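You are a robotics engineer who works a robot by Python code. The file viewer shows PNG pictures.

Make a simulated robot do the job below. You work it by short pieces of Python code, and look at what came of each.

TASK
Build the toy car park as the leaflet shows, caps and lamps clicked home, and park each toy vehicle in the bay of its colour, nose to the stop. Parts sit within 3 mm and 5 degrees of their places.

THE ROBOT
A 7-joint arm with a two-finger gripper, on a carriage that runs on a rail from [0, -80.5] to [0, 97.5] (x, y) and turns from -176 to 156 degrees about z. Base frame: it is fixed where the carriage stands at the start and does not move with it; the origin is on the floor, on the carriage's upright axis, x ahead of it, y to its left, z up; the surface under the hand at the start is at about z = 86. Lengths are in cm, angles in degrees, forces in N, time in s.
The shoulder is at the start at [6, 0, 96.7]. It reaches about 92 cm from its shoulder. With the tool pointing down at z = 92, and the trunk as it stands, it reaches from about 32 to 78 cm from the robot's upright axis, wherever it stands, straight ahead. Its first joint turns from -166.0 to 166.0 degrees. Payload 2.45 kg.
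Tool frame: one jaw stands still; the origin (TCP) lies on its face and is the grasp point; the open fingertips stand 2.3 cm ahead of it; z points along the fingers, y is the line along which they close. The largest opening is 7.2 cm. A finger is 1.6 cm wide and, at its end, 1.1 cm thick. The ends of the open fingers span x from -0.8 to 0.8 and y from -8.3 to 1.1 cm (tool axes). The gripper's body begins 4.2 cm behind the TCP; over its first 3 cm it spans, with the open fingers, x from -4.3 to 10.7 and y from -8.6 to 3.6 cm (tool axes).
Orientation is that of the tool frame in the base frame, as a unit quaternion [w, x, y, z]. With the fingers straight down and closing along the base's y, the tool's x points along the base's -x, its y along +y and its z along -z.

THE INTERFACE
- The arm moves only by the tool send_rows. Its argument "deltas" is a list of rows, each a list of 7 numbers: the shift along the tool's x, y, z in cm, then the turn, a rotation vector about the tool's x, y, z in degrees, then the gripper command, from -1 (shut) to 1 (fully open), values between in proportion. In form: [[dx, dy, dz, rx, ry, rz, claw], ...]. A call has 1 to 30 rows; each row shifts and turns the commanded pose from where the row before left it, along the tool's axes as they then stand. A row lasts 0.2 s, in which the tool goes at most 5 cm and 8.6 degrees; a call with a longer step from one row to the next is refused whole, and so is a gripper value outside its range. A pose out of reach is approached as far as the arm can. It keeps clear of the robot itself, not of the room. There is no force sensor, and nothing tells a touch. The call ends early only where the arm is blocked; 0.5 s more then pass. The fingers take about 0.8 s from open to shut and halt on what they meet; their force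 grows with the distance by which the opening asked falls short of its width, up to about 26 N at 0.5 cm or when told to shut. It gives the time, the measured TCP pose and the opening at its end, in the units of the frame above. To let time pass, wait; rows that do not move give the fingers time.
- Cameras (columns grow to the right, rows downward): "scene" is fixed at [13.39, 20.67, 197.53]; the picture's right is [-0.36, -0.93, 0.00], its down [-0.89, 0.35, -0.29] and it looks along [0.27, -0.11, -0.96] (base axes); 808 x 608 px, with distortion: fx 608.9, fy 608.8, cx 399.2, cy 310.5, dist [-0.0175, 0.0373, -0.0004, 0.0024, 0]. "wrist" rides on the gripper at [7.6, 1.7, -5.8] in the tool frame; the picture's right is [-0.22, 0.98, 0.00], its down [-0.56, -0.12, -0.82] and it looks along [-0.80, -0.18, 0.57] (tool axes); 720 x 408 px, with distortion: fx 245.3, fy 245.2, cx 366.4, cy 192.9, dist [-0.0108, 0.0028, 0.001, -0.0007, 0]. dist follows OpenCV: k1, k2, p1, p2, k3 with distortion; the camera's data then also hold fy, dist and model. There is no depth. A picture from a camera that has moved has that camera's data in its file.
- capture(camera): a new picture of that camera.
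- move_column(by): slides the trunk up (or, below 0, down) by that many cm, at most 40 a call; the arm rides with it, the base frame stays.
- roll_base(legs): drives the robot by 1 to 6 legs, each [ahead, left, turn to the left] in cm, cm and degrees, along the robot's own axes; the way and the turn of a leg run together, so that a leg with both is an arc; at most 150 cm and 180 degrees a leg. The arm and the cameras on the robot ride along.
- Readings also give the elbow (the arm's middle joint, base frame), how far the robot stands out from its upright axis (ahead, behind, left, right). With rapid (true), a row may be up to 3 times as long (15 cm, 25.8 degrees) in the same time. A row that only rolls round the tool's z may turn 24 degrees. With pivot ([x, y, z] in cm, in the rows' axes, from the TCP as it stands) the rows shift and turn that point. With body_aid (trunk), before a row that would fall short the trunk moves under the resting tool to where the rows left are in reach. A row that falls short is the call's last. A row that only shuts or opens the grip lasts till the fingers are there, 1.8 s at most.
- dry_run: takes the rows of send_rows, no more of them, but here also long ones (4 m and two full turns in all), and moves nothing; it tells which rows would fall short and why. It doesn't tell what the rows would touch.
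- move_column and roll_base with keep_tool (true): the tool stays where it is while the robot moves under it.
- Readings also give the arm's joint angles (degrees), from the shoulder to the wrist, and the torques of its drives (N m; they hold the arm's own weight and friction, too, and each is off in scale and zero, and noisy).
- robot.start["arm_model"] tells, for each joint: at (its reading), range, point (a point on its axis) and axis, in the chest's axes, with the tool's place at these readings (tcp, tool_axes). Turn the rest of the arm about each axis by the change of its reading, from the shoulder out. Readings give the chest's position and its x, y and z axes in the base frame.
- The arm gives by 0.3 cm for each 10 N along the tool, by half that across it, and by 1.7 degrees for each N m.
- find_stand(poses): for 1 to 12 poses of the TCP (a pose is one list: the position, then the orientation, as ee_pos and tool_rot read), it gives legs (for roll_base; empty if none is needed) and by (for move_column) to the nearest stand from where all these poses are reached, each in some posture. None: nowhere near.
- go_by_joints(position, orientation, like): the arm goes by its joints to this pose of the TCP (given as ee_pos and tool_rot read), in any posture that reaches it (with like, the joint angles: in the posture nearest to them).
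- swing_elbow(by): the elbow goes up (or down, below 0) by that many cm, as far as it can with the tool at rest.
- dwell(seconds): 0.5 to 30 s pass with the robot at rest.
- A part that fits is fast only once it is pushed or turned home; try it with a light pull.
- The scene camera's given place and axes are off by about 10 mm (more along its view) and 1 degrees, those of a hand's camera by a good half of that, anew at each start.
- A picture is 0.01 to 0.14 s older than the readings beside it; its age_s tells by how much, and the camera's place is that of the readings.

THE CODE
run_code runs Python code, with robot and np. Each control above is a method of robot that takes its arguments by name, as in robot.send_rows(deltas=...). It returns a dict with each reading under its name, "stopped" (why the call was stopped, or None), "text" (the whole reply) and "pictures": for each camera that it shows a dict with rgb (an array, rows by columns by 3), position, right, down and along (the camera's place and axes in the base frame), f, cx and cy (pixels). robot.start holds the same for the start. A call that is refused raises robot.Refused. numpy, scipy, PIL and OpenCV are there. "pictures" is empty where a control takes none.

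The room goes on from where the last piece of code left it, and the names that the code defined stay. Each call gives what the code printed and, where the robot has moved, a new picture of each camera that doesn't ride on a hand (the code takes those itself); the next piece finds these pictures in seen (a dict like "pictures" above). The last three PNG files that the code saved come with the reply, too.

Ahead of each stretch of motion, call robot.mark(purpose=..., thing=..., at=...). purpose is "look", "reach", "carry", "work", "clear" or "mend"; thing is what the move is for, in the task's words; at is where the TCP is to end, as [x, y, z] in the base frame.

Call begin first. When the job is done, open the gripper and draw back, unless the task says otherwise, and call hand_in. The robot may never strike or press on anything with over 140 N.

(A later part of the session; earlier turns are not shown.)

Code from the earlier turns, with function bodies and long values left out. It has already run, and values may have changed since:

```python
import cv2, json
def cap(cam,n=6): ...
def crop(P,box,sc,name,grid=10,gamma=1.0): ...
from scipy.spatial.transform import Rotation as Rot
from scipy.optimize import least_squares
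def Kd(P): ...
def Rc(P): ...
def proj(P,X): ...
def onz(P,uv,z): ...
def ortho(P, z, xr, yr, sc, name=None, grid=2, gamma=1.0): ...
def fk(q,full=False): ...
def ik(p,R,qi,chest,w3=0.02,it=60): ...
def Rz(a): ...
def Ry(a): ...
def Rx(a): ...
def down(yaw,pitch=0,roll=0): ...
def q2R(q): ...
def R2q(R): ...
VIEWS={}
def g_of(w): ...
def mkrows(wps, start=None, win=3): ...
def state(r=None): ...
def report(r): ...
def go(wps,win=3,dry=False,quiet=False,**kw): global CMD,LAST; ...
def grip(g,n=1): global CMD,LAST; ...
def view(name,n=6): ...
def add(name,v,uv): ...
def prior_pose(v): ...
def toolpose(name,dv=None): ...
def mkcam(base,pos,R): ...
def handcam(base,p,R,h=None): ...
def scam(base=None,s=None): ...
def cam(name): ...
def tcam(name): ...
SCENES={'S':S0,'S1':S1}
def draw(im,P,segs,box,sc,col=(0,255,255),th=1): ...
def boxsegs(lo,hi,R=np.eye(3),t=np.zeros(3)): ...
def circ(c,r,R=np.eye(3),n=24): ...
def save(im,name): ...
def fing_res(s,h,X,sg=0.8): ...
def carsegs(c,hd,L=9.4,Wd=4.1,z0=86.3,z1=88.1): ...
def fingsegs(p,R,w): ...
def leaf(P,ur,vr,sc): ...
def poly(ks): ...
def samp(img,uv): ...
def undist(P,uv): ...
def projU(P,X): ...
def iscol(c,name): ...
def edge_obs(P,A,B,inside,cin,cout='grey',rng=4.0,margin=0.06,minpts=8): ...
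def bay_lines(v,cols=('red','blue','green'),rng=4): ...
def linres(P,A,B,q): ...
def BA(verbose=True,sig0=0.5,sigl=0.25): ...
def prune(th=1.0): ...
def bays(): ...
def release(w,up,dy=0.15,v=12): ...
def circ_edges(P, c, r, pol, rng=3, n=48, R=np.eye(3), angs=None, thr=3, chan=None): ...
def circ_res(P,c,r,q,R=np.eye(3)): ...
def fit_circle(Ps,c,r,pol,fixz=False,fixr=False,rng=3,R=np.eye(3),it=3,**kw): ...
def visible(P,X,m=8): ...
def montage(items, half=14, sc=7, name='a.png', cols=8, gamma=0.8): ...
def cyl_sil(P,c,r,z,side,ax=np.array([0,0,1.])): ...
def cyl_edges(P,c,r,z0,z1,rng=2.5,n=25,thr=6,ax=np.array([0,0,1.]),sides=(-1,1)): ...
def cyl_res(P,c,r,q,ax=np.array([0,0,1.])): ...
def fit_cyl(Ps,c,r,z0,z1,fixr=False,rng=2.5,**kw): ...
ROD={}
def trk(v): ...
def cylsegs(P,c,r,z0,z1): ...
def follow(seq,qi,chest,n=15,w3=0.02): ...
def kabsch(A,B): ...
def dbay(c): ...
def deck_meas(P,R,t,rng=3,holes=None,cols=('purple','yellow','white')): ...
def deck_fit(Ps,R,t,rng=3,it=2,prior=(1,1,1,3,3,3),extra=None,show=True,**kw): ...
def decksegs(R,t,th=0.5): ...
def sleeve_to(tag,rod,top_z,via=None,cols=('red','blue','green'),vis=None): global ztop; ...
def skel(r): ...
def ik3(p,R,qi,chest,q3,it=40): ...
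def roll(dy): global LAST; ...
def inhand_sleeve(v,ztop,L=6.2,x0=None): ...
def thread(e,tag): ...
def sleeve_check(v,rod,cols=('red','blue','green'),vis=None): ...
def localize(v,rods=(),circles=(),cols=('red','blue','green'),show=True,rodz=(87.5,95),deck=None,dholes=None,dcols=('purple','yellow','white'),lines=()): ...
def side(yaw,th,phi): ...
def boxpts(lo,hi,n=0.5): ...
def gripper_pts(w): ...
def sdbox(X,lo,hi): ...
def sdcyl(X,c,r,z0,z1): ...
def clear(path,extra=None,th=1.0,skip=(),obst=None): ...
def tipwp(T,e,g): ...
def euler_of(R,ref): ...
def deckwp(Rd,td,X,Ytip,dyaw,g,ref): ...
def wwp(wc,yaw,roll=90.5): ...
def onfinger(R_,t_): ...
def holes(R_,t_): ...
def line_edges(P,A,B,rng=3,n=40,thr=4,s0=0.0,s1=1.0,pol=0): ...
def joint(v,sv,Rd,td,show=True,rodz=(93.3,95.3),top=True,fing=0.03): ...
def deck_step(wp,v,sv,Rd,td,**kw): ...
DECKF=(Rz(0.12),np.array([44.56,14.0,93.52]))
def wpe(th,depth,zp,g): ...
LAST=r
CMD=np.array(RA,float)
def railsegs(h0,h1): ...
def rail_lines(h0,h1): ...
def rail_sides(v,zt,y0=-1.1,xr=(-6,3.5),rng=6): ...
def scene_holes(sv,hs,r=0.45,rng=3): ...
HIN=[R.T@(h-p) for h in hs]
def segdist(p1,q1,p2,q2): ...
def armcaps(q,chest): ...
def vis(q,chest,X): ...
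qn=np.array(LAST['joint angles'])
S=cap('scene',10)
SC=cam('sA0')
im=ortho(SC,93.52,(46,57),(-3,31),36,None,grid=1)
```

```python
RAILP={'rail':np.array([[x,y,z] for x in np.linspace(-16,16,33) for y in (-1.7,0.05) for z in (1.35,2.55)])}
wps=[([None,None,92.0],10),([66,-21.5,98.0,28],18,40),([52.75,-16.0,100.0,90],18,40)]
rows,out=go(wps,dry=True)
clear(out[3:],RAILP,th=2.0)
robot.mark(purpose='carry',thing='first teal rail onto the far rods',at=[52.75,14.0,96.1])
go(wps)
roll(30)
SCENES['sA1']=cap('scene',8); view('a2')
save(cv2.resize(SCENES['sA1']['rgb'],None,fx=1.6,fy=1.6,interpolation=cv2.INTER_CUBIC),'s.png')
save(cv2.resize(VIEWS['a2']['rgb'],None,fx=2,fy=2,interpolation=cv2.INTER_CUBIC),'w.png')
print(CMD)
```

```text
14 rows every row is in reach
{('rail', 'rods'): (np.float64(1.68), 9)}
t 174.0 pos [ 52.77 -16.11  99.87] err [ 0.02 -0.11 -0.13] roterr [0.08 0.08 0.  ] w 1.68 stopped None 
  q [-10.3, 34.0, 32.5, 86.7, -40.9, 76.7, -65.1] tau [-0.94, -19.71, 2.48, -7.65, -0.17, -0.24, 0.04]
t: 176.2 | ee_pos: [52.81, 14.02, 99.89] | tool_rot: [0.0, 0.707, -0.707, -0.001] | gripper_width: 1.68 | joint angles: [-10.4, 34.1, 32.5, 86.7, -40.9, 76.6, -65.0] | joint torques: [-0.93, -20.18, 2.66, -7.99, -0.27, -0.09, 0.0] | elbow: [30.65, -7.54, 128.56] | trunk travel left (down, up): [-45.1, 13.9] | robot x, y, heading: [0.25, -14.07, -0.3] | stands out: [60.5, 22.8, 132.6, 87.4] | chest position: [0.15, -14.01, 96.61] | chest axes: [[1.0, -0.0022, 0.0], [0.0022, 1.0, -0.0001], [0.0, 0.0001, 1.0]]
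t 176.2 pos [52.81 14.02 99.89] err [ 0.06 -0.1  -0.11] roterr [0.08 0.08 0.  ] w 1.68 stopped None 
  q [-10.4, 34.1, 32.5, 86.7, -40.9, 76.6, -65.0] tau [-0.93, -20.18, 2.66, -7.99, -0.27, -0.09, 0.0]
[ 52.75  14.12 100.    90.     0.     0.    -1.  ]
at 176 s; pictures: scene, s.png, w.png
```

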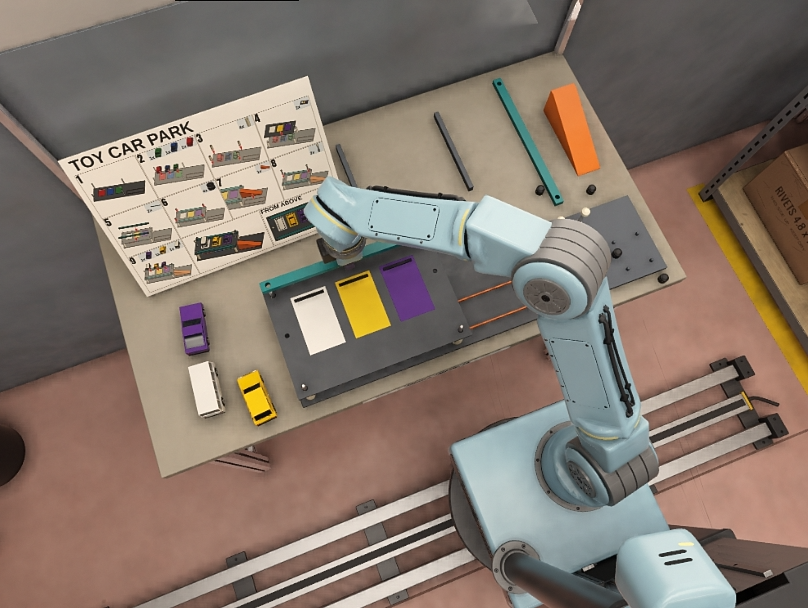

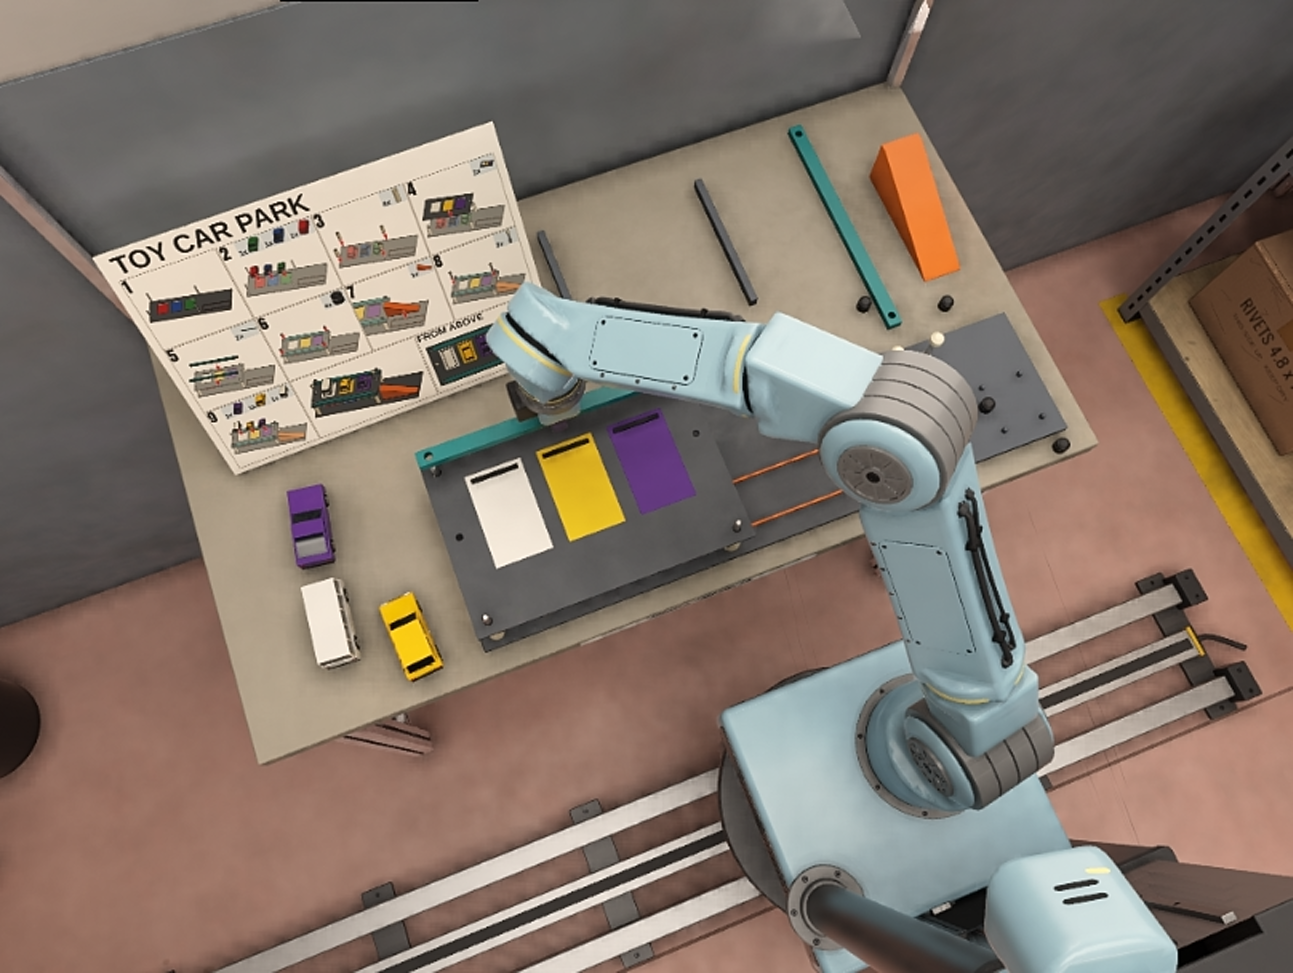

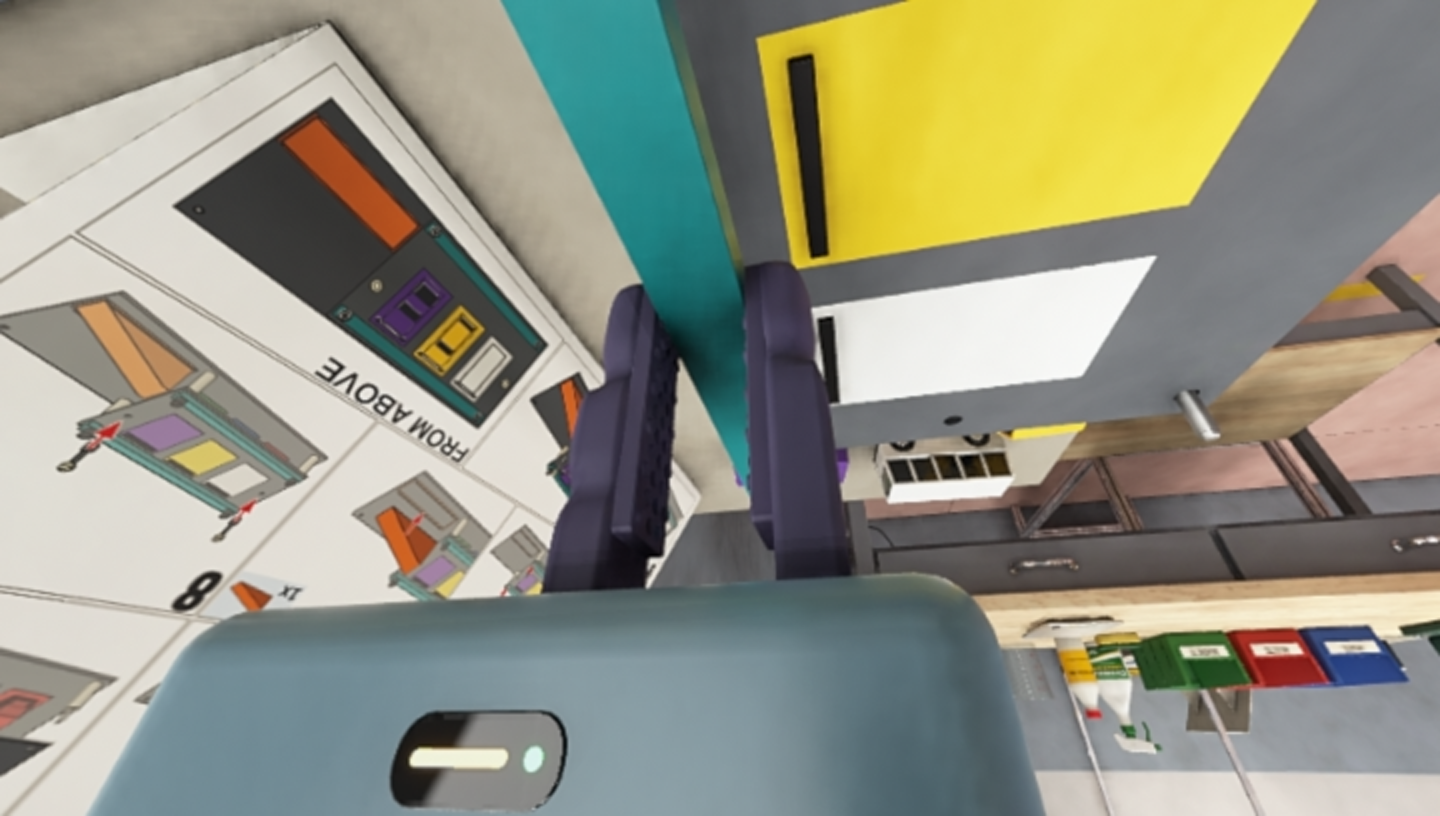

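```python
p,R=localize('a2',rods=('NL',),cols=(),rodz=(93.8,95.4),deck=DECKF,dholes=[],dcols=('yellow','white'))
print(p,Rot.from_matrix(R@down(90).T).as_rotvec(degrees=True))
hs=[p+R@h for h in HIN]; print(hs)
scene_holes('sA1',hs[1:])
save(ortho(cam('sA1'),hs[1][2],(49,58),(-3,31),36,None,grid=1),'o.png')
```

```text
a2 lines 7 rods [22] circ [] dv [-0.04 -0.06  0.01 -0.01  0.05 -0.39] sd [0.02 0.01 0.02 0.08 0.09 0.07] track [ 0.13 -0.13 -0.03] [ 0.12  0.08 -0.42] rms 1.1
[52.88 13.99 99.97] [ 0.12  0.08 -0.42]
[array([53.55, -0.56, 98.58]), array([53.67, 28.4 , 98.67])]
  hole [53.63 28.46 98.67] [(48, 0.12)]
at 176 s; pictures: o.png
```

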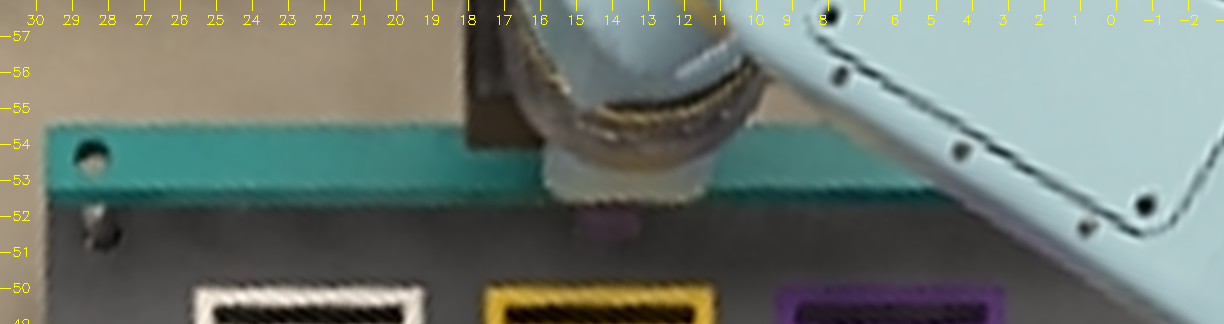

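```python
def edge_x(sv,x,ys,z,rng=3,n=40):
    P=cam(sv); out=[]
    for y0,y1 in ys:
        q=line_edges(P,np.array([x,y0,z]),np.array([x,y1,z]),rng=rng,n=n)
        if len(q)==0: continue
        K,_=Kd(P); r_=np.c_[(q-[K[0,2],K[1,2]])/[K[0,0],K[1,1]],np.ones(len(q))]@Rc(P).T
        X=P['position']+r_*((z-P['position'][2])/r_[:,2])[:,None]; out.append(X)
        print('   seg',(y0,y1),len(X),'x med',np.median(X[:,0]).round(3),'sd',X[:,0].std().round(3))
    X=np.concatenate(out); s=least_squares(lambda a:(a[0]+a[1]*(X[:,1]-14)-X[:,0])/0.03,[x,0],loss='soft_l1').x
    print('  x at14',s[0].round(3),'yaw',(-np.degrees(s[1])).round(2)); return s
print('far top edge'); edge_x('sA1',54.55,[(19,24),(24,29.3),(8,10)],98.63,rng=2)
print('near top edge'); edge_x('sA1',52.75,[(18,24),(24,28),(5.5,11)],98.63,rng=1.5)
print('near bottom edge'); edge_x('sA1',52.75,[(18,23),(23,27.5),(5,11)],97.43,rng=1.5)
print('deck far edge'); edge_x('sA0',55.06,[(0.5,9),(9,18),(18,27)],93.52,rng=2)
print(rail_sides('a2',1.34,-0.85),rail_sides('a1',1.34,-0.85))
print(rail_sides('a2',1.34,-0.85,xr=(0.5,4.5)))
im=crop(VIEWS['a2'],(220,0,460,260),4,None,grid=0); T=tcam('a2')
draw(im,T,railsegs(*HIN),(220,0),4); save(im,'w.png')
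```

```text
far top edge
   seg (19, 24) 40 x med 54.553 sd 0.023
   seg (24, 29.3) 36 x med 54.542 sd 0.023
   seg (8, 10) 39 x med 54.568 sd 0.026
  x at14 54.563 yaw 0.08
near top edge
   seg (18, 24) 40 x med 52.783 sd 0.029
   seg (24, 28) 40 x med 52.772 sd 0.019
   seg (5.5, 11) 40 x med 52.788 sd 0.022
  x at14 52.785 yaw 0.05
near bottom edge
   seg (18, 23) 40 x med 52.79 sd 0.027
   seg (23, 27.5) 33 x med 52.785 sd 0.029
   seg (5, 11) 24 x med 52.84 sd 0.012
  x at14 52.814 yaw 0.19
deck far edge
   seg (0.5, 9) 40 x med 54.995 sd 0.019
   seg (9, 18) 40 x med 54.976 sd 0.025
   seg (18, 27) 40 x med 54.955 sd 0.021
  x at14 54.975 yaw 0.12
[(np.float64(-1.717), np.float64(-0.22), 119), (np.float64(-0.003), np.float64(0.92), 36)] [(np.float64(-1.722), np.float64(-0.18), 127), (np.float64(0.028), np.float64(-0.14), 36)]
[(np.float64(-1.725), np.float64(-0.06), 97), (np.float64(0.038), np.float64(-0.39), 78)]
at 176 s; pictures: w.png
```

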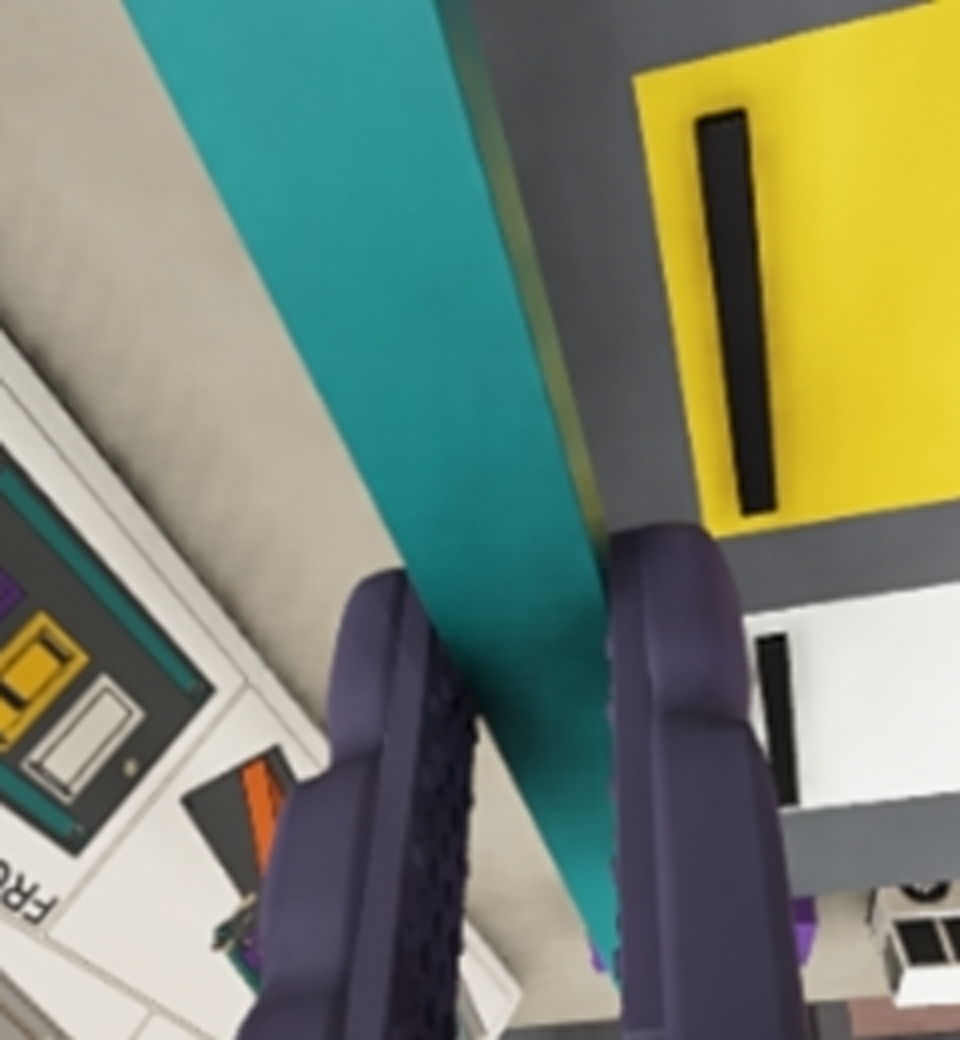

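```python
go([([52.60,14.17,98.55,90.1],5,10)],win=2)
SCENES['sA2']=cap('scene',10); view('a3')
p,R=localize('a3',rods=('NL',),cols=(),rodz=(93.8,95.4),deck=DECKF,dholes=[],dcols=('yellow','white'))
print(p,Rot.from_matrix(R@down(90).T).as_rotvec(degrees=True))
hs=[p+R@h for h in HIN]; print(hs)
scene_holes('sA2',hs[1:]); z=(hs[0][2]+hs[1][2])/2
print('far top edge'); edge_x('sA2',54.45,[(19,24),(24,29.3),(8,10)],z,rng=2)
print('near top edge'); edge_x('sA2',52.65,[(18,24),(24,28),(5.5,11)],z,rng=1.5)
save(ortho(cam('sA2'),hs[1][2],(49,58),(-3,31),36,None,grid=1),'o.png')
ims=[]
for k in ('FL','FR'):
    P=cam('sA0'); u=proj(P,[*ROD[k],95]).astype(int); box=(u[0]-12,u[1]-12,u[0]+12,u[1]+12)
    im=crop(P,box,24,None,grid=0); draw(im,P,circ(np.array([*ROD[k],95.65]),0.3)+circ(np.array([*ROD[k],93.52]),0.39),box,24); ims.append(im)
save(np.hstack(ims),'c.png')
```

```text
t 177.9 pos [52.62 13.97 98.53] err [ 0.02 -0.2  -0.02] roterr [ 0.08  0.08 -0.1 ] w 1.68 stopped None 
  q [-10.3, 34.6, 32.4, 88.5, -40.5, 73.9, -63.5] tau [-0.28, -20.59, 2.94, -7.69, -0.1, -0.25, 0.03]
a3 lines 7 rods [21] circ [] dv [ 0.02 -0.1   0.03  0.04  0.02 -0.22] sd [0.01 0.01 0.02 0.07 0.08 0.06] track [ 0.1 -0.2  0. ] [ 0.14  0.09 -0.38] rms 0.93
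[52.7  13.97 98.55] [ 0.14  0.09 -0.28]
[array([53.4 , -0.58, 97.16]), array([53.46, 28.38, 97.26])]
  hole [53.46 28.39 97.26] [(48, 0.18)]
far top edge
   seg (19, 24) 40 x med 54.361 sd 0.024
   seg (24, 29.3) 38 x med 54.354 sd 0.02
   seg (8, 10) 40 x med 54.369 sd 0.083
  x at14 54.365 yaw 0.04
near top edge
   seg (18, 24) 40 x med 52.597 sd 0.019
   seg (24, 28) 40 x med 52.586 sd 0.02
   seg (5.5, 11) 40 x med 52.611 sd 0.019
  x at14 52.604 yaw 0.08
at 178 s; pictures: scene, o.png, c.png
```

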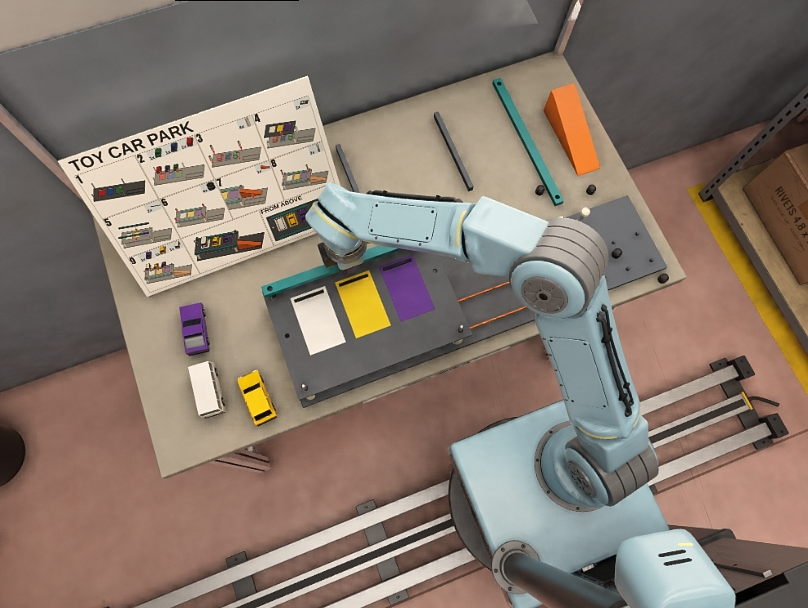

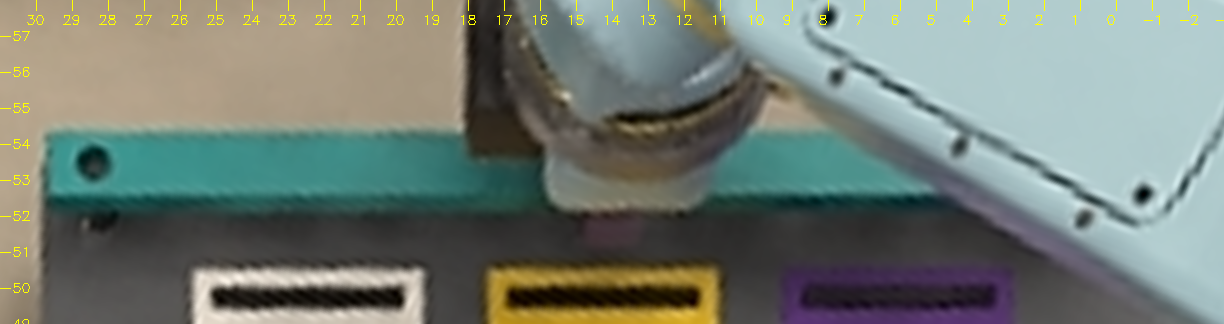

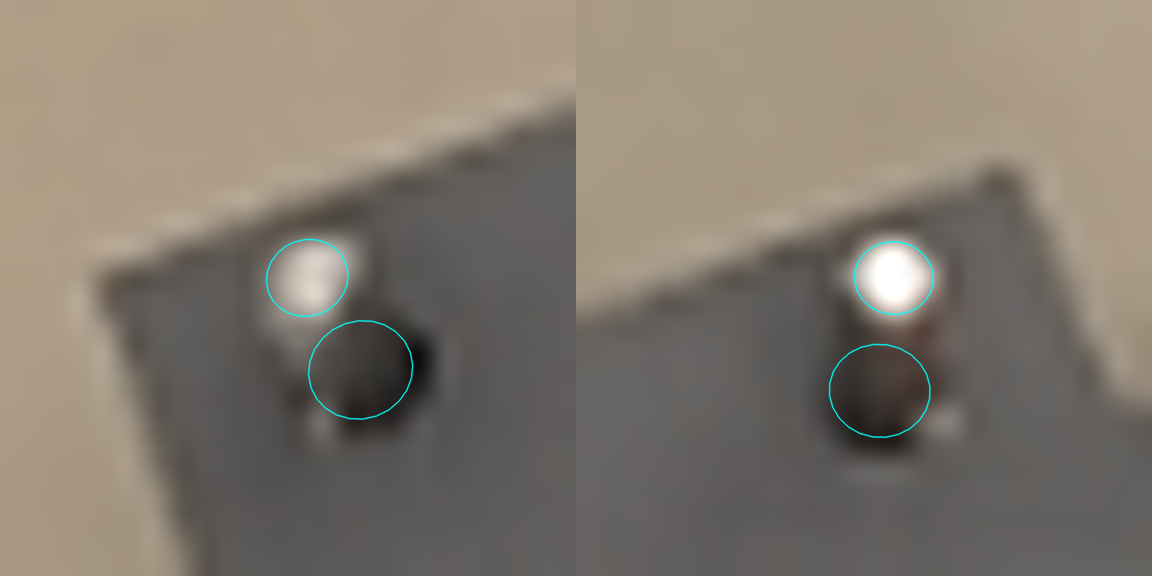

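```python
go([([52.66,14.30,98.4,90.25],2,10,0.4),([None,None,97.75],1.5)],win=2)
SCENES['sA3']=cap('scene',10); view('a4')
p,R=localize('a4',rods=('NL',),cols=(),rodz=(93.8,95.4),deck=DECKF,dholes=[],dcols=('yellow','white'))
print(p,Rot.from_matrix(R@down(90).T).as_rotvec(degrees=True))
hs=[p+R@h for h in HIN]; print(hs)
scene_holes('sA3',hs[1:]); z=(hs[0][2]+hs[1][2])/2
print('far top edge'); edge_x('sA3',54.45,[(19,24),(24,29.3),(8,10)],z,rng=2)
print('near top edge'); edge_x('sA3',52.65,[(18,24),(24,28),(5.5,11)],z,rng=1.5)
save(ortho(cam('sA3'),hs[1][2],(49,58),(-3,31),36,None,grid=1),'o.png')
print(rail_sides('a4',1.34,-0.85))
```

```text
t 179.2 pos [52.72 14.26 97.7 ] err [ 0.06 -0.04 -0.05] roterr [-0.    0.16 -0.25] w 1.68 stopped None 
  q [-10.6, 35.2, 32.2, 88.8, -40.5, 72.8, -62.7] tau [-0.08, -20.57, 3.11, -7.59, -0.09, -0.25, 0.07]
a4 lines 7 rods [25] circ [] dv [ 0.06 -0.11  0.04  0.05  0.03 -0.29] sd [0.01 0.01 0.02 0.07 0.08 0.06] track [ 0.09 -0.19 -0.  ] [ 0.11  0.12 -0.63] rms 0.99
[52.75 14.11 97.75] [ 0.11  0.12 -0.38]
[array([53.43, -0.44, 96.37]), array([53.53, 28.52, 96.45])]
  hole [53.51 28.55 96.45] [(33, 0.09)]
far top edge
   seg (19, 24) 40 x med 54.404 sd 0.027
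   seg (24, 29.3) 37 x med 54.399 sd 0.023
   seg (8, 10) 40 x med 54.408 sd 0.045
  x at14 54.413 yaw 0.05
near top edge
   seg (18, 24) 40 x med 52.645 sd 0.022
   seg (24, 28) 40 x med 52.647 sd 0.023
   seg (5.5, 11) 40 x med 52.654 sd 0.02
  x at14 52.65 yaw 0.03
[(np.float64(-1.716), np.float64(-0.22), 116), (np.float64(0.021), np.float64(-0.12), 38)]
at 179 s; pictures: scene, o.png
```

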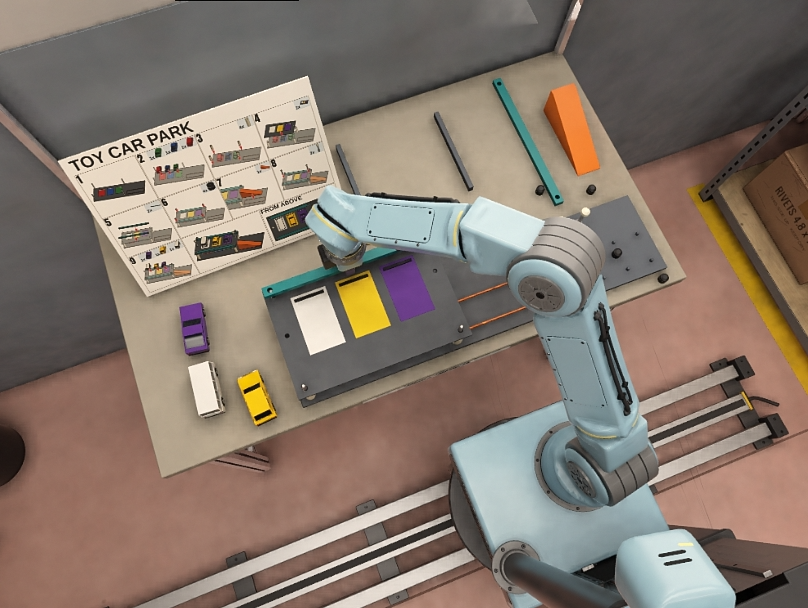

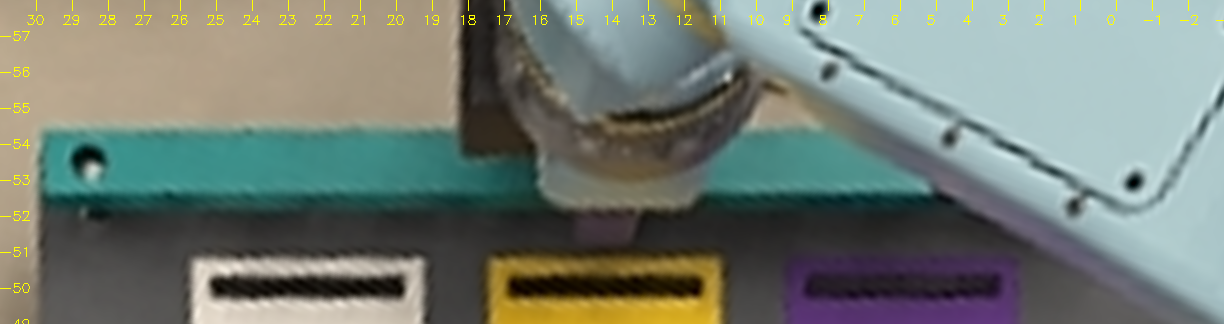

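```python
go([([None,None,96.08],3)],win=2)
SCENES['sA4']=cap('scene',10); view('a5')
p,R=localize('a5',rods=('NL',),cols=(),rodz=(93.8,95.4),deck=DECKF,dholes=[],dcols=('yellow','white'))
print(p,Rot.from_matrix(R@down(90).T).as_rotvec(degrees=True))
hs=[p+R@h for h in HIN]; print(hs)
z=94.72
print('far top edge'); edge_x('sA4',54.45,[(19,24),(24,29.3),(8,10)],z,rng=2)
print('near top edge'); edge_x('sA4',52.65,[(18,24),(24,28),(5.5,11)],z,rng=1.5)
save(ortho(cam('sA4'),hs[1][2],(49,58),(-3,31),36,None,grid=1),'o.png')
print(rail_sides('a5',1.34,-0.85))
save(cv2.resize(VIEWS['a5']['rgb'],None,fx=2,fy=2,interpolation=cv2.INTER_CUBIC),'w.png')
```

```text
t 180.4 pos [52.65 14.16 96.11] err [-0.01 -0.14  0.03] roterr [ 0.    0.   -0.25] w 1.68 stopped None 
  q [-10.8, 36.3, 31.7, 90.2, -40.5, 70.1, -61.0] tau [-1.28, -19.77, 2.48, -6.71, -0.2, -0.15, 0.05]
a5 lines 7 rods [22] circ [] dv [ 0.08 -0.13 -0.05 -0.03  0.   -0.03] sd [0.01 0.01 0.02 0.06 0.07 0.05] track [ 0.11 -0.18  0.  ] [ 0.01 -0.03 -0.31] rms 0.65
[52.77 14.12 96.08] [ 0.01 -0.03 -0.06]
[array([53.52, -0.43, 94.73]), array([53.47, 28.54, 94.76])]
far top edge
   seg (19, 24) 40 x med 54.501 sd 0.026
   seg (24, 29.3) 40 x med 54.486 sd 0.098
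   seg (8, 10) 40 x med 54.549 sd 0.044
  x at14 54.533 yaw 0.22
near top edge
   seg (18, 24) 40 x med 52.664 sd 0.019
   seg (24, 28) 40 x med 52.655 sd 0.019
   seg (5.5, 11) 40 x med 52.682 sd 0.018
  x at14 52.673 yaw 0.09
[(np.float64(-1.719), np.float64(-0.26), 120), (np.float64(0.01), np.float64(0.25), 38)]
at 180 s; pictures: scene, o.png, w.png
```

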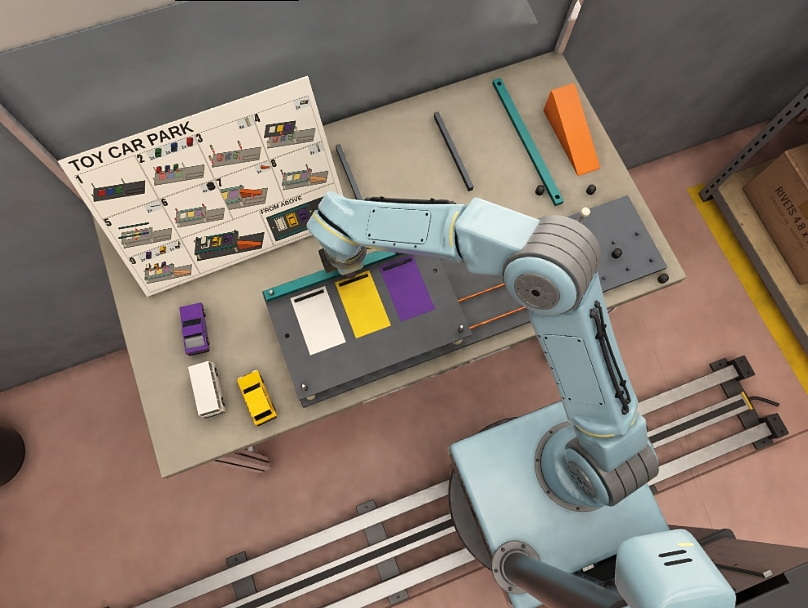

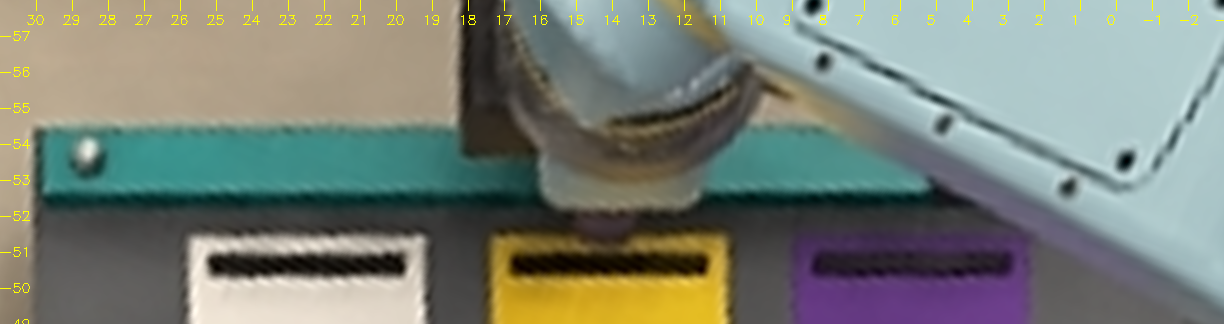

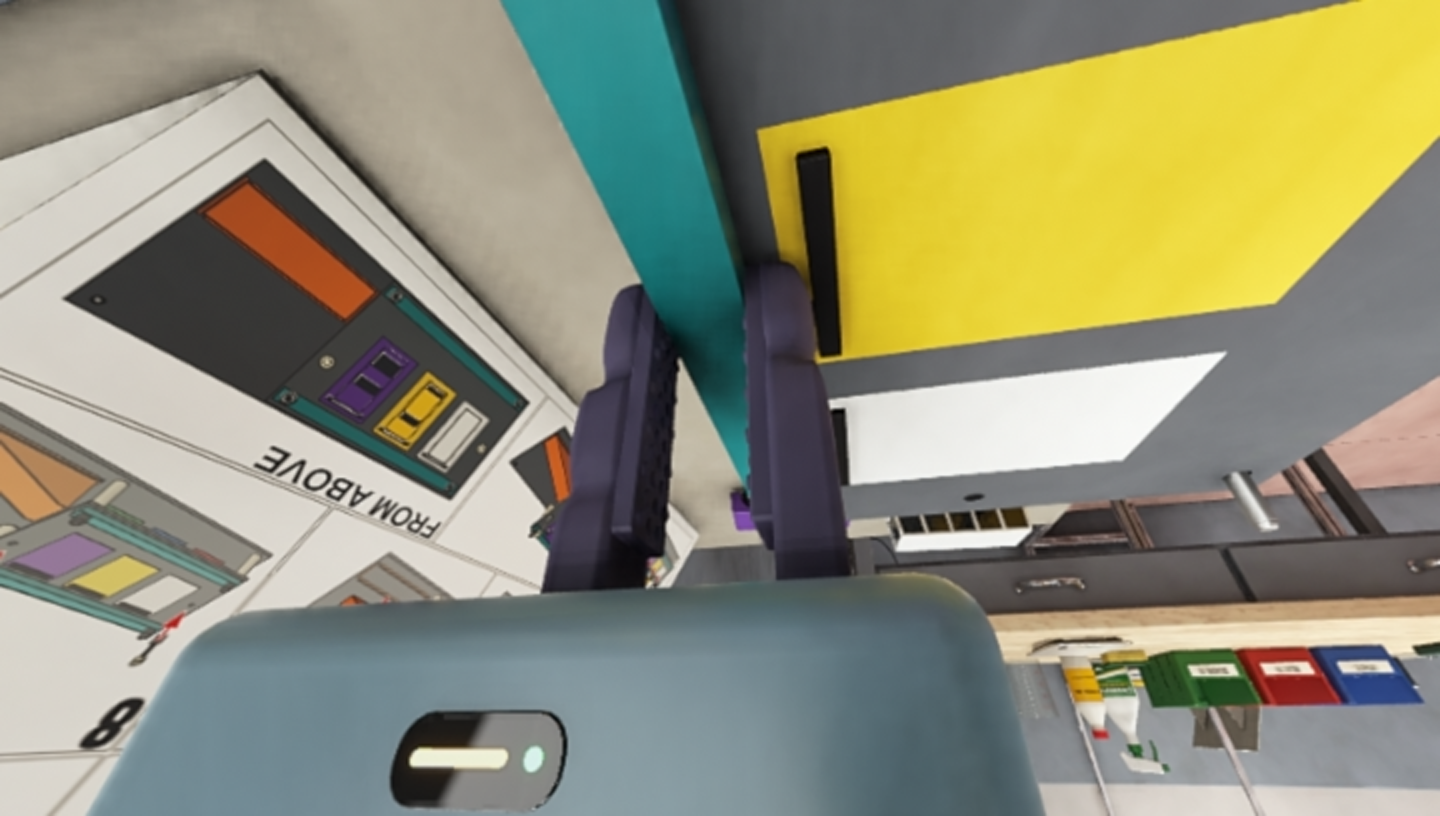

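```python
robot.mark(purpose='clear',thing='first teal rail',at=[52.6,14.3,99.5])
go(release(3.0,3.4,dy=0.08),win=2)
robot.mark(purpose='reach',thing='second teal rail',at=[70.14,-29.9,88.47])
wps=[([55,9,101,80],25,50),([69,-28,96,3],28,50),([70.14,-29.85,92.0,0.1],14,30)]
rows,out=go(wps,dry=True); clear(out,th=2)
go(wps)
SCENES['sB0']=cap('scene',8); view('c0')
save(cv2.resize(VIEWS['c0']['rgb'],None,fx=2,fy=2,interpolation=cv2.INTER_CUBIC),'w.png')
save(ortho(cam('sB0'),94.72,(49,58),(-3,31),36,None,grid=1),'o.png')
```

```text
t 182.3 pos [52.52 14.16 99.51] err [-0.06 -0.14  0.03] roterr [ 0.08 -0.08 -0.01] w 3.0 stopped None 
  q [-10.7, 34.0, 32.2, 87.6, -40.6, 75.5, -64.5] tau [-0.93, -20.2, 2.94, -7.88, -0.17, -0.07, -0.04]
13 rows every row is in reach
{}
Traceback (most recent call last):
  File "code94", line 6, in <module>
    go(wps)
    ~~^^^^^
  File "code7", line 42, in go
    r=robot.send_rows(deltas=rows[i:i+30],**kw); LAST=r; CMD=out[min(i+29,len(rows)-1)].copy(); LOG.append((CMD.copy(),{k:v for k,v in r.items() if k!='pictures'}))
Refused: row 3 steps farther than a row can; nothing moved
at 182 s; pictures: scene
```

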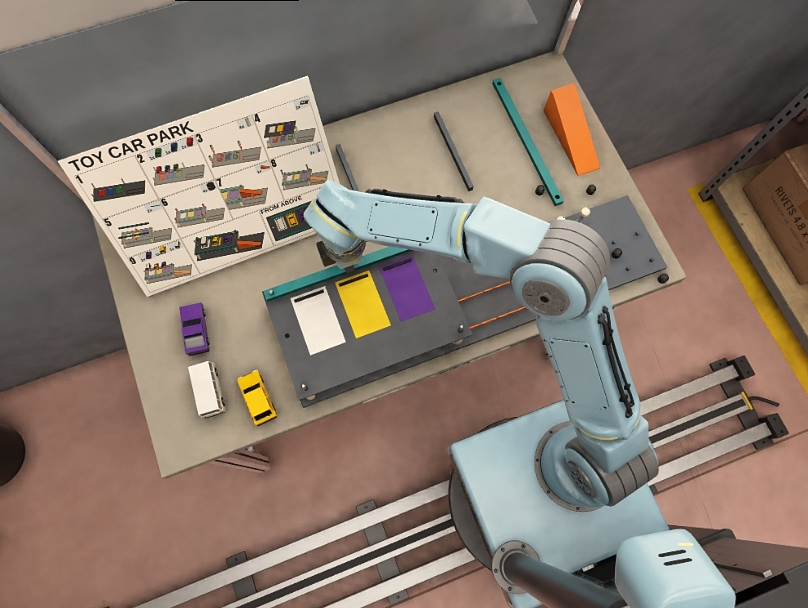

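```python
wps=[([55,9,101,80],23,40),([69,-28,96,3],23,40),([70.14,-29.85,92.0,0.1],14,30)]
go(wps)
SCENES['sB0']=cap('scene',8); view('c0')
save(cv2.resize(VIEWS['c0']['rgb'],None,fx=2,fy=2,interpolation=cv2.INTER_CUBIC),'w.png')
save(ortho(cam('sB0'),94.72,(49,58),(-3,31),36,None,grid=1),'o.png')
```

```text
t 185.7 pos [ 70.15 -29.98  91.8 ] err [ 0.01 -0.13 -0.2 ] roterr [0.34 0.11 0.13] w 3.0 stopped None 
  q [16.6, 52.8, 6.0, 58.9, -28.2, 81.4, -34.8] tau [-0.74, -26.82, 0.22, -8.02, -0.2, -0.23, 0.06]
at 186 s; pictures: scene, w.png, o.png
```

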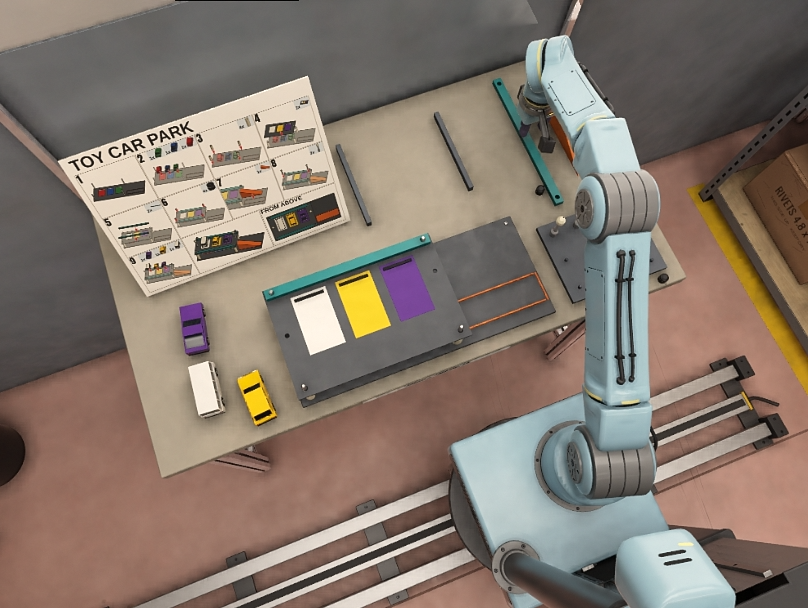

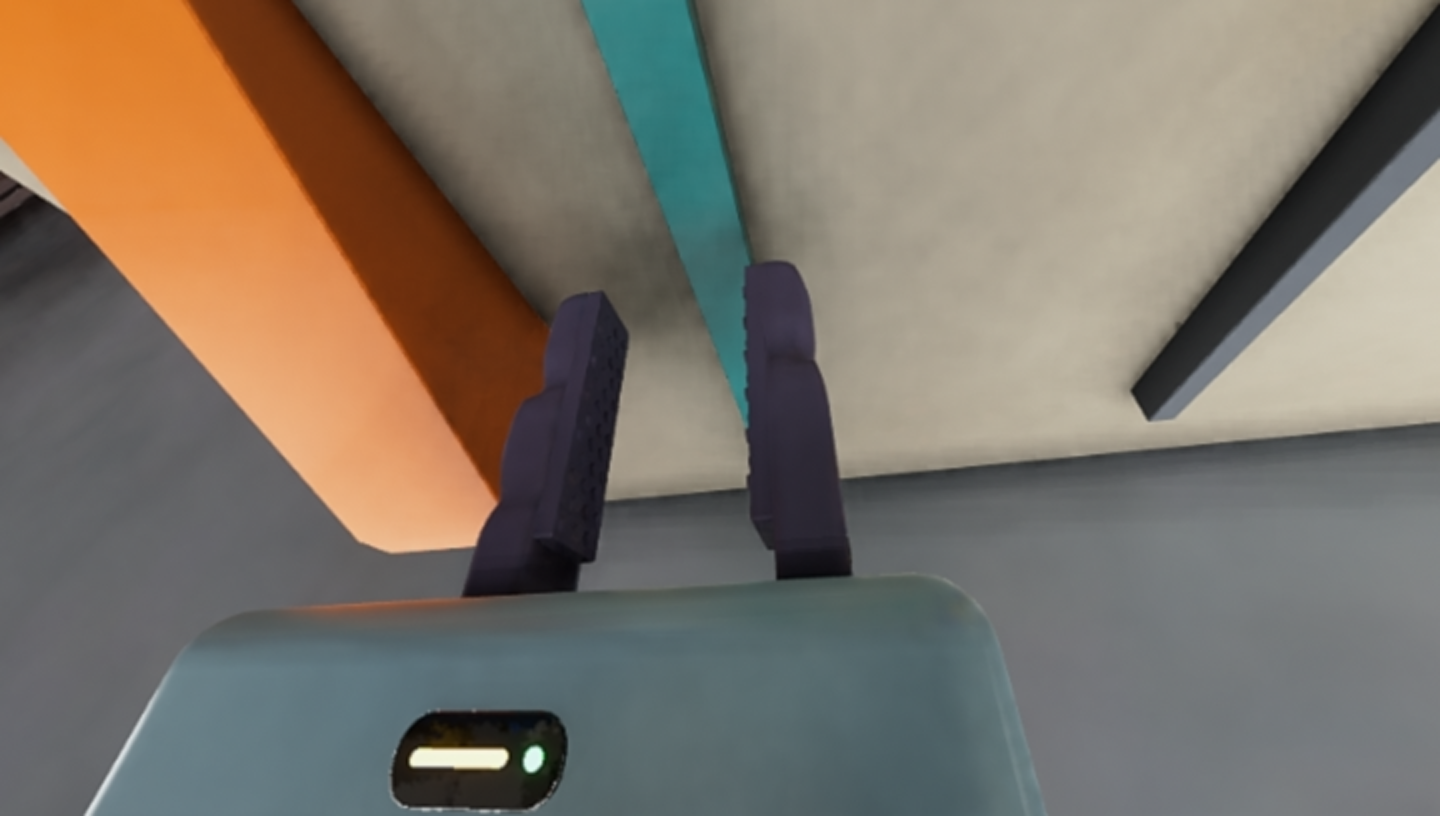

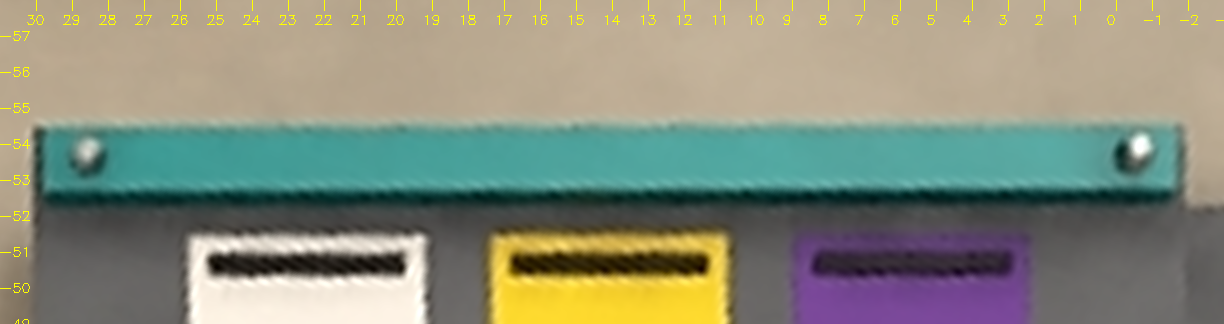

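```python
P=cam('sA4'); box=(530,72,612,186)
im=crop(P,box,10,None,grid=10)
save(im,'c.png')
p,R=toolpose('c0'); print(p)
print(rail_sides('c0',p[2]-87.12,-1.0))
print(scene_holes('sB0',[np.array([55.63,-30.97,87.12]),np.array([84.64,-30.93,87.12])]))
```

```text
[ 70.19 -30.01  91.84]
[(np.float64(-1.895), np.float64(0.15), 142), (np.float64(-0.142), np.float64(0.25), 75)]
  hole [ 55.64 -30.95  87.12] [(48, 0.08)]
  hole [ 84.59 -30.86  87.12] [(48, 0.05)]
[array([ 55.64, -30.95,  87.12]), array([ 84.59, -30.86,  87.12])]
at 186 s; pictures: c.png
```

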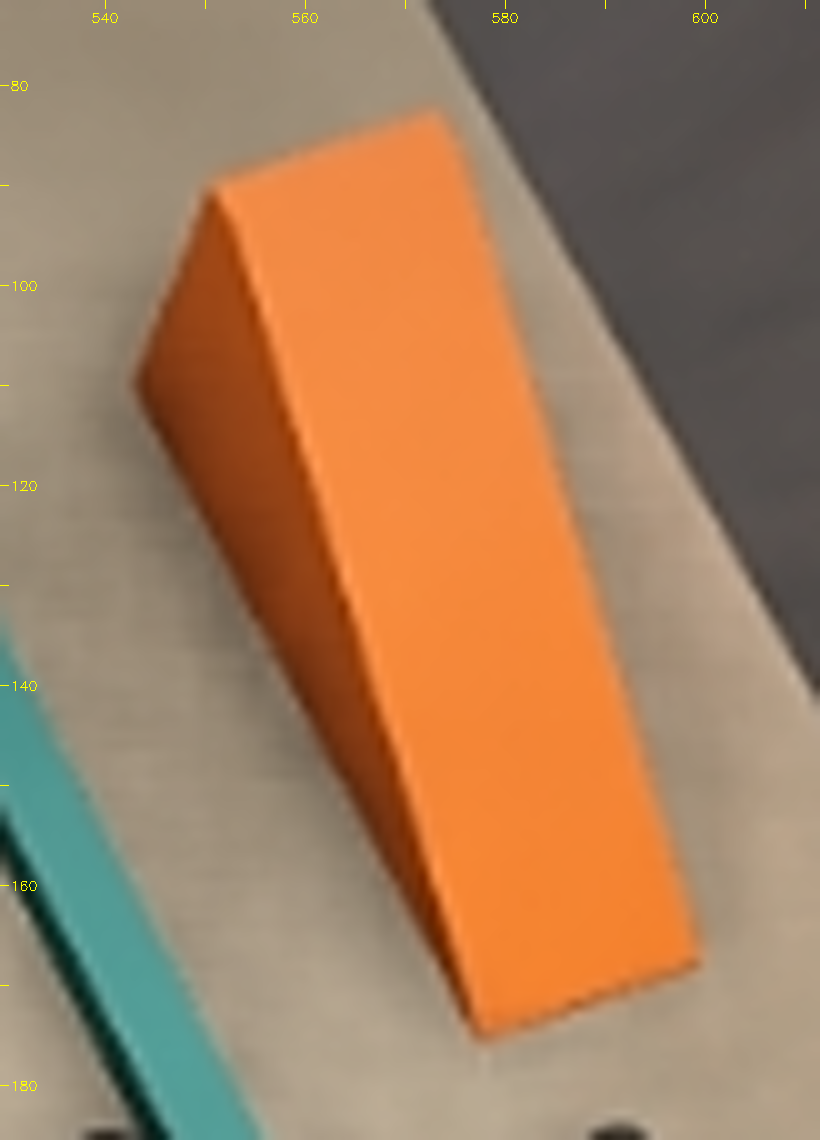

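```python
P=cam('sA4'); f=lambda X,Y:np.array([530+X/10-.5,72+Y/10-.5])
print('back bottom L',onz(P,f(133,386),85.92),'front L',onz(P,f(482,1043),86.05),'front R',onz(P,f(701,962),86.05))
for z in (92.4,92.7): print(z,'top back L',onz(P,f(212,183),z),'top back R',onz(P,f(440,106),z))
def ramp_pts(a):
    cx,cy,yaw,L,W,H,fl,h0=a[:8]; z0=a[8] if len(a)>8 else 85.92
    loc={}
    for s,n in((1,'L'),(-1,'R')):
        loc['fb'+n]=(-L/2,s*W/2,0);loc['ft'+n]=(-L/2,s*W/2,h0);loc['k'+n]=(L/2-fl,s*W/2,H);loc['bt'+n]=(L/2,s*W/2,H);loc['bb'+n]=(L/2,s*W/2,0)
    return {k:Rz(yaw)@np.array(v)+[cx,cy,z0] for k,v in loc.items()}
RE=[('fbL','bbL'),('ftL','kL'),('kL','btL'),('btL','bbL'),('btL','btR'),('ftR','kR'),('kR','btR'),('ftL','ftR'),('kL','kR'),('fbR','bbR'),('bbL','bbR'),('btR','bbR'),('fbL','fbR')]
def rampsegs(a):
    p=ramp_pts(a); return [(p[i],p[j]) for i,j in RE]
def ramp_fit(a,obs,free,rng=(5,3,2)):
    a=np.array(a,float)
    for r_ in rng:
        p=ramp_pts(a); Q=[(Pc,i,j,line_edges(Pc,p[i],p[j],rng=r_*k,n=30,s0=0.06,s1=0.94)) for Pc,es,k in obs for i,j in es]; Q=[q for q in Q if len(q[3])>3]
        a0=a.copy()
        def fn(x):
            b=a0.copy(); b[free]=x; p=ramp_pts(b); return np.concatenate([linres(Pc,p[i],p[j],q) for Pc,i,j,q in Q]+[(x-a0[free])*0.3])
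        s=least_squares(fn,a[free],loss='cauchy',f_scale=0.4); a[free]=s.x
    p=ramp_pts(a); print([(i,j,len(q),round(float(np.median(linres(Pc,p[i],p[j],q))),2)) for Pc,i,j,q in Q]); return a
a=[67.3,-40.3,0,17,5.2,6.5,0.8,0.15]
a=ramp_fit(a,[(P,[('fbL','bbL'),('ftL','kL'),('btL','bbL'),('btL','btR'),('ftR','kR'),('ftL','ftR')],1)],[0,1,2,3,4,5]); print(a)
a=ramp_fit(a,[(P,[('fbL','bbL'),('ftL','kL'),('btL','bbL'),('btL','btR'),('ftR','kR'),('ftL','ftR')],1),(cam('c0'),[('fbL','bbL'),('ftL','kL'),('ftR','kR'),('kR','btR'),('btL','btR')],2)],[0,1,2,3,4,5,6,7]); print(a); RAMP=a
im=crop(P,box,8,None,grid=0); draw(im,P,rampsegs(a),box,8); save(im,'c.png')
im=crop(VIEWS['c0'],(0,0,720,408),2,None,grid=0); draw(im,cam('c0'),rampsegs(a),(0,0),2); save(im,'w.png')
```

```text
back bottom L [ 75.79 -37.53  85.92] front L [ 58.83 -37.53  86.05] front R [ 58.92 -42.62  86.05]
92.4 top back L [ 75.99 -37.68  92.4 ] top back R [ 76.03 -42.86  92.4 ]
92.7 top back L [ 75.81 -37.51  92.7 ] top back R [ 75.85 -42.68  92.7 ]
[('fbL', 'bbL', 30, 0.02), ('ftL', 'kL', 30, 0.02), ('btL', 'bbL', 30, 0.05), ('btL', 'btR', 30, 0.02), ('ftR', 'kR', 30, 0.01), ('ftL', 'ftR', 30, -0.03)]
[ 67.28 -40.09   0.04  17.02   5.15   6.79   0.8    0.15]
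[('fbL', 'bbL', 28, -0.35), ('ftL', 'kL', 30, -0.45), ('btL', 'bbL', 30, 0.27), ('btL', 'btR', 30, 0.11), ('ftR', 'kR', 30, -0.44), ('ftL', 'ftR', 30, -0.02), ('fbL', 'bbL', 28, 0.24), ('ftL', 'kL', 30, -0.05), ('ftR', 'kR', 30, 0.04), ('kR', 'btR', 30, 0.04), ('btL', 'btR', 18, 0.04)]
[ 67.31 -40.17  -0.08  17.03   5.14   6.77   1.32   0.09]
at 186 s; pictures: c.png, w.png
```

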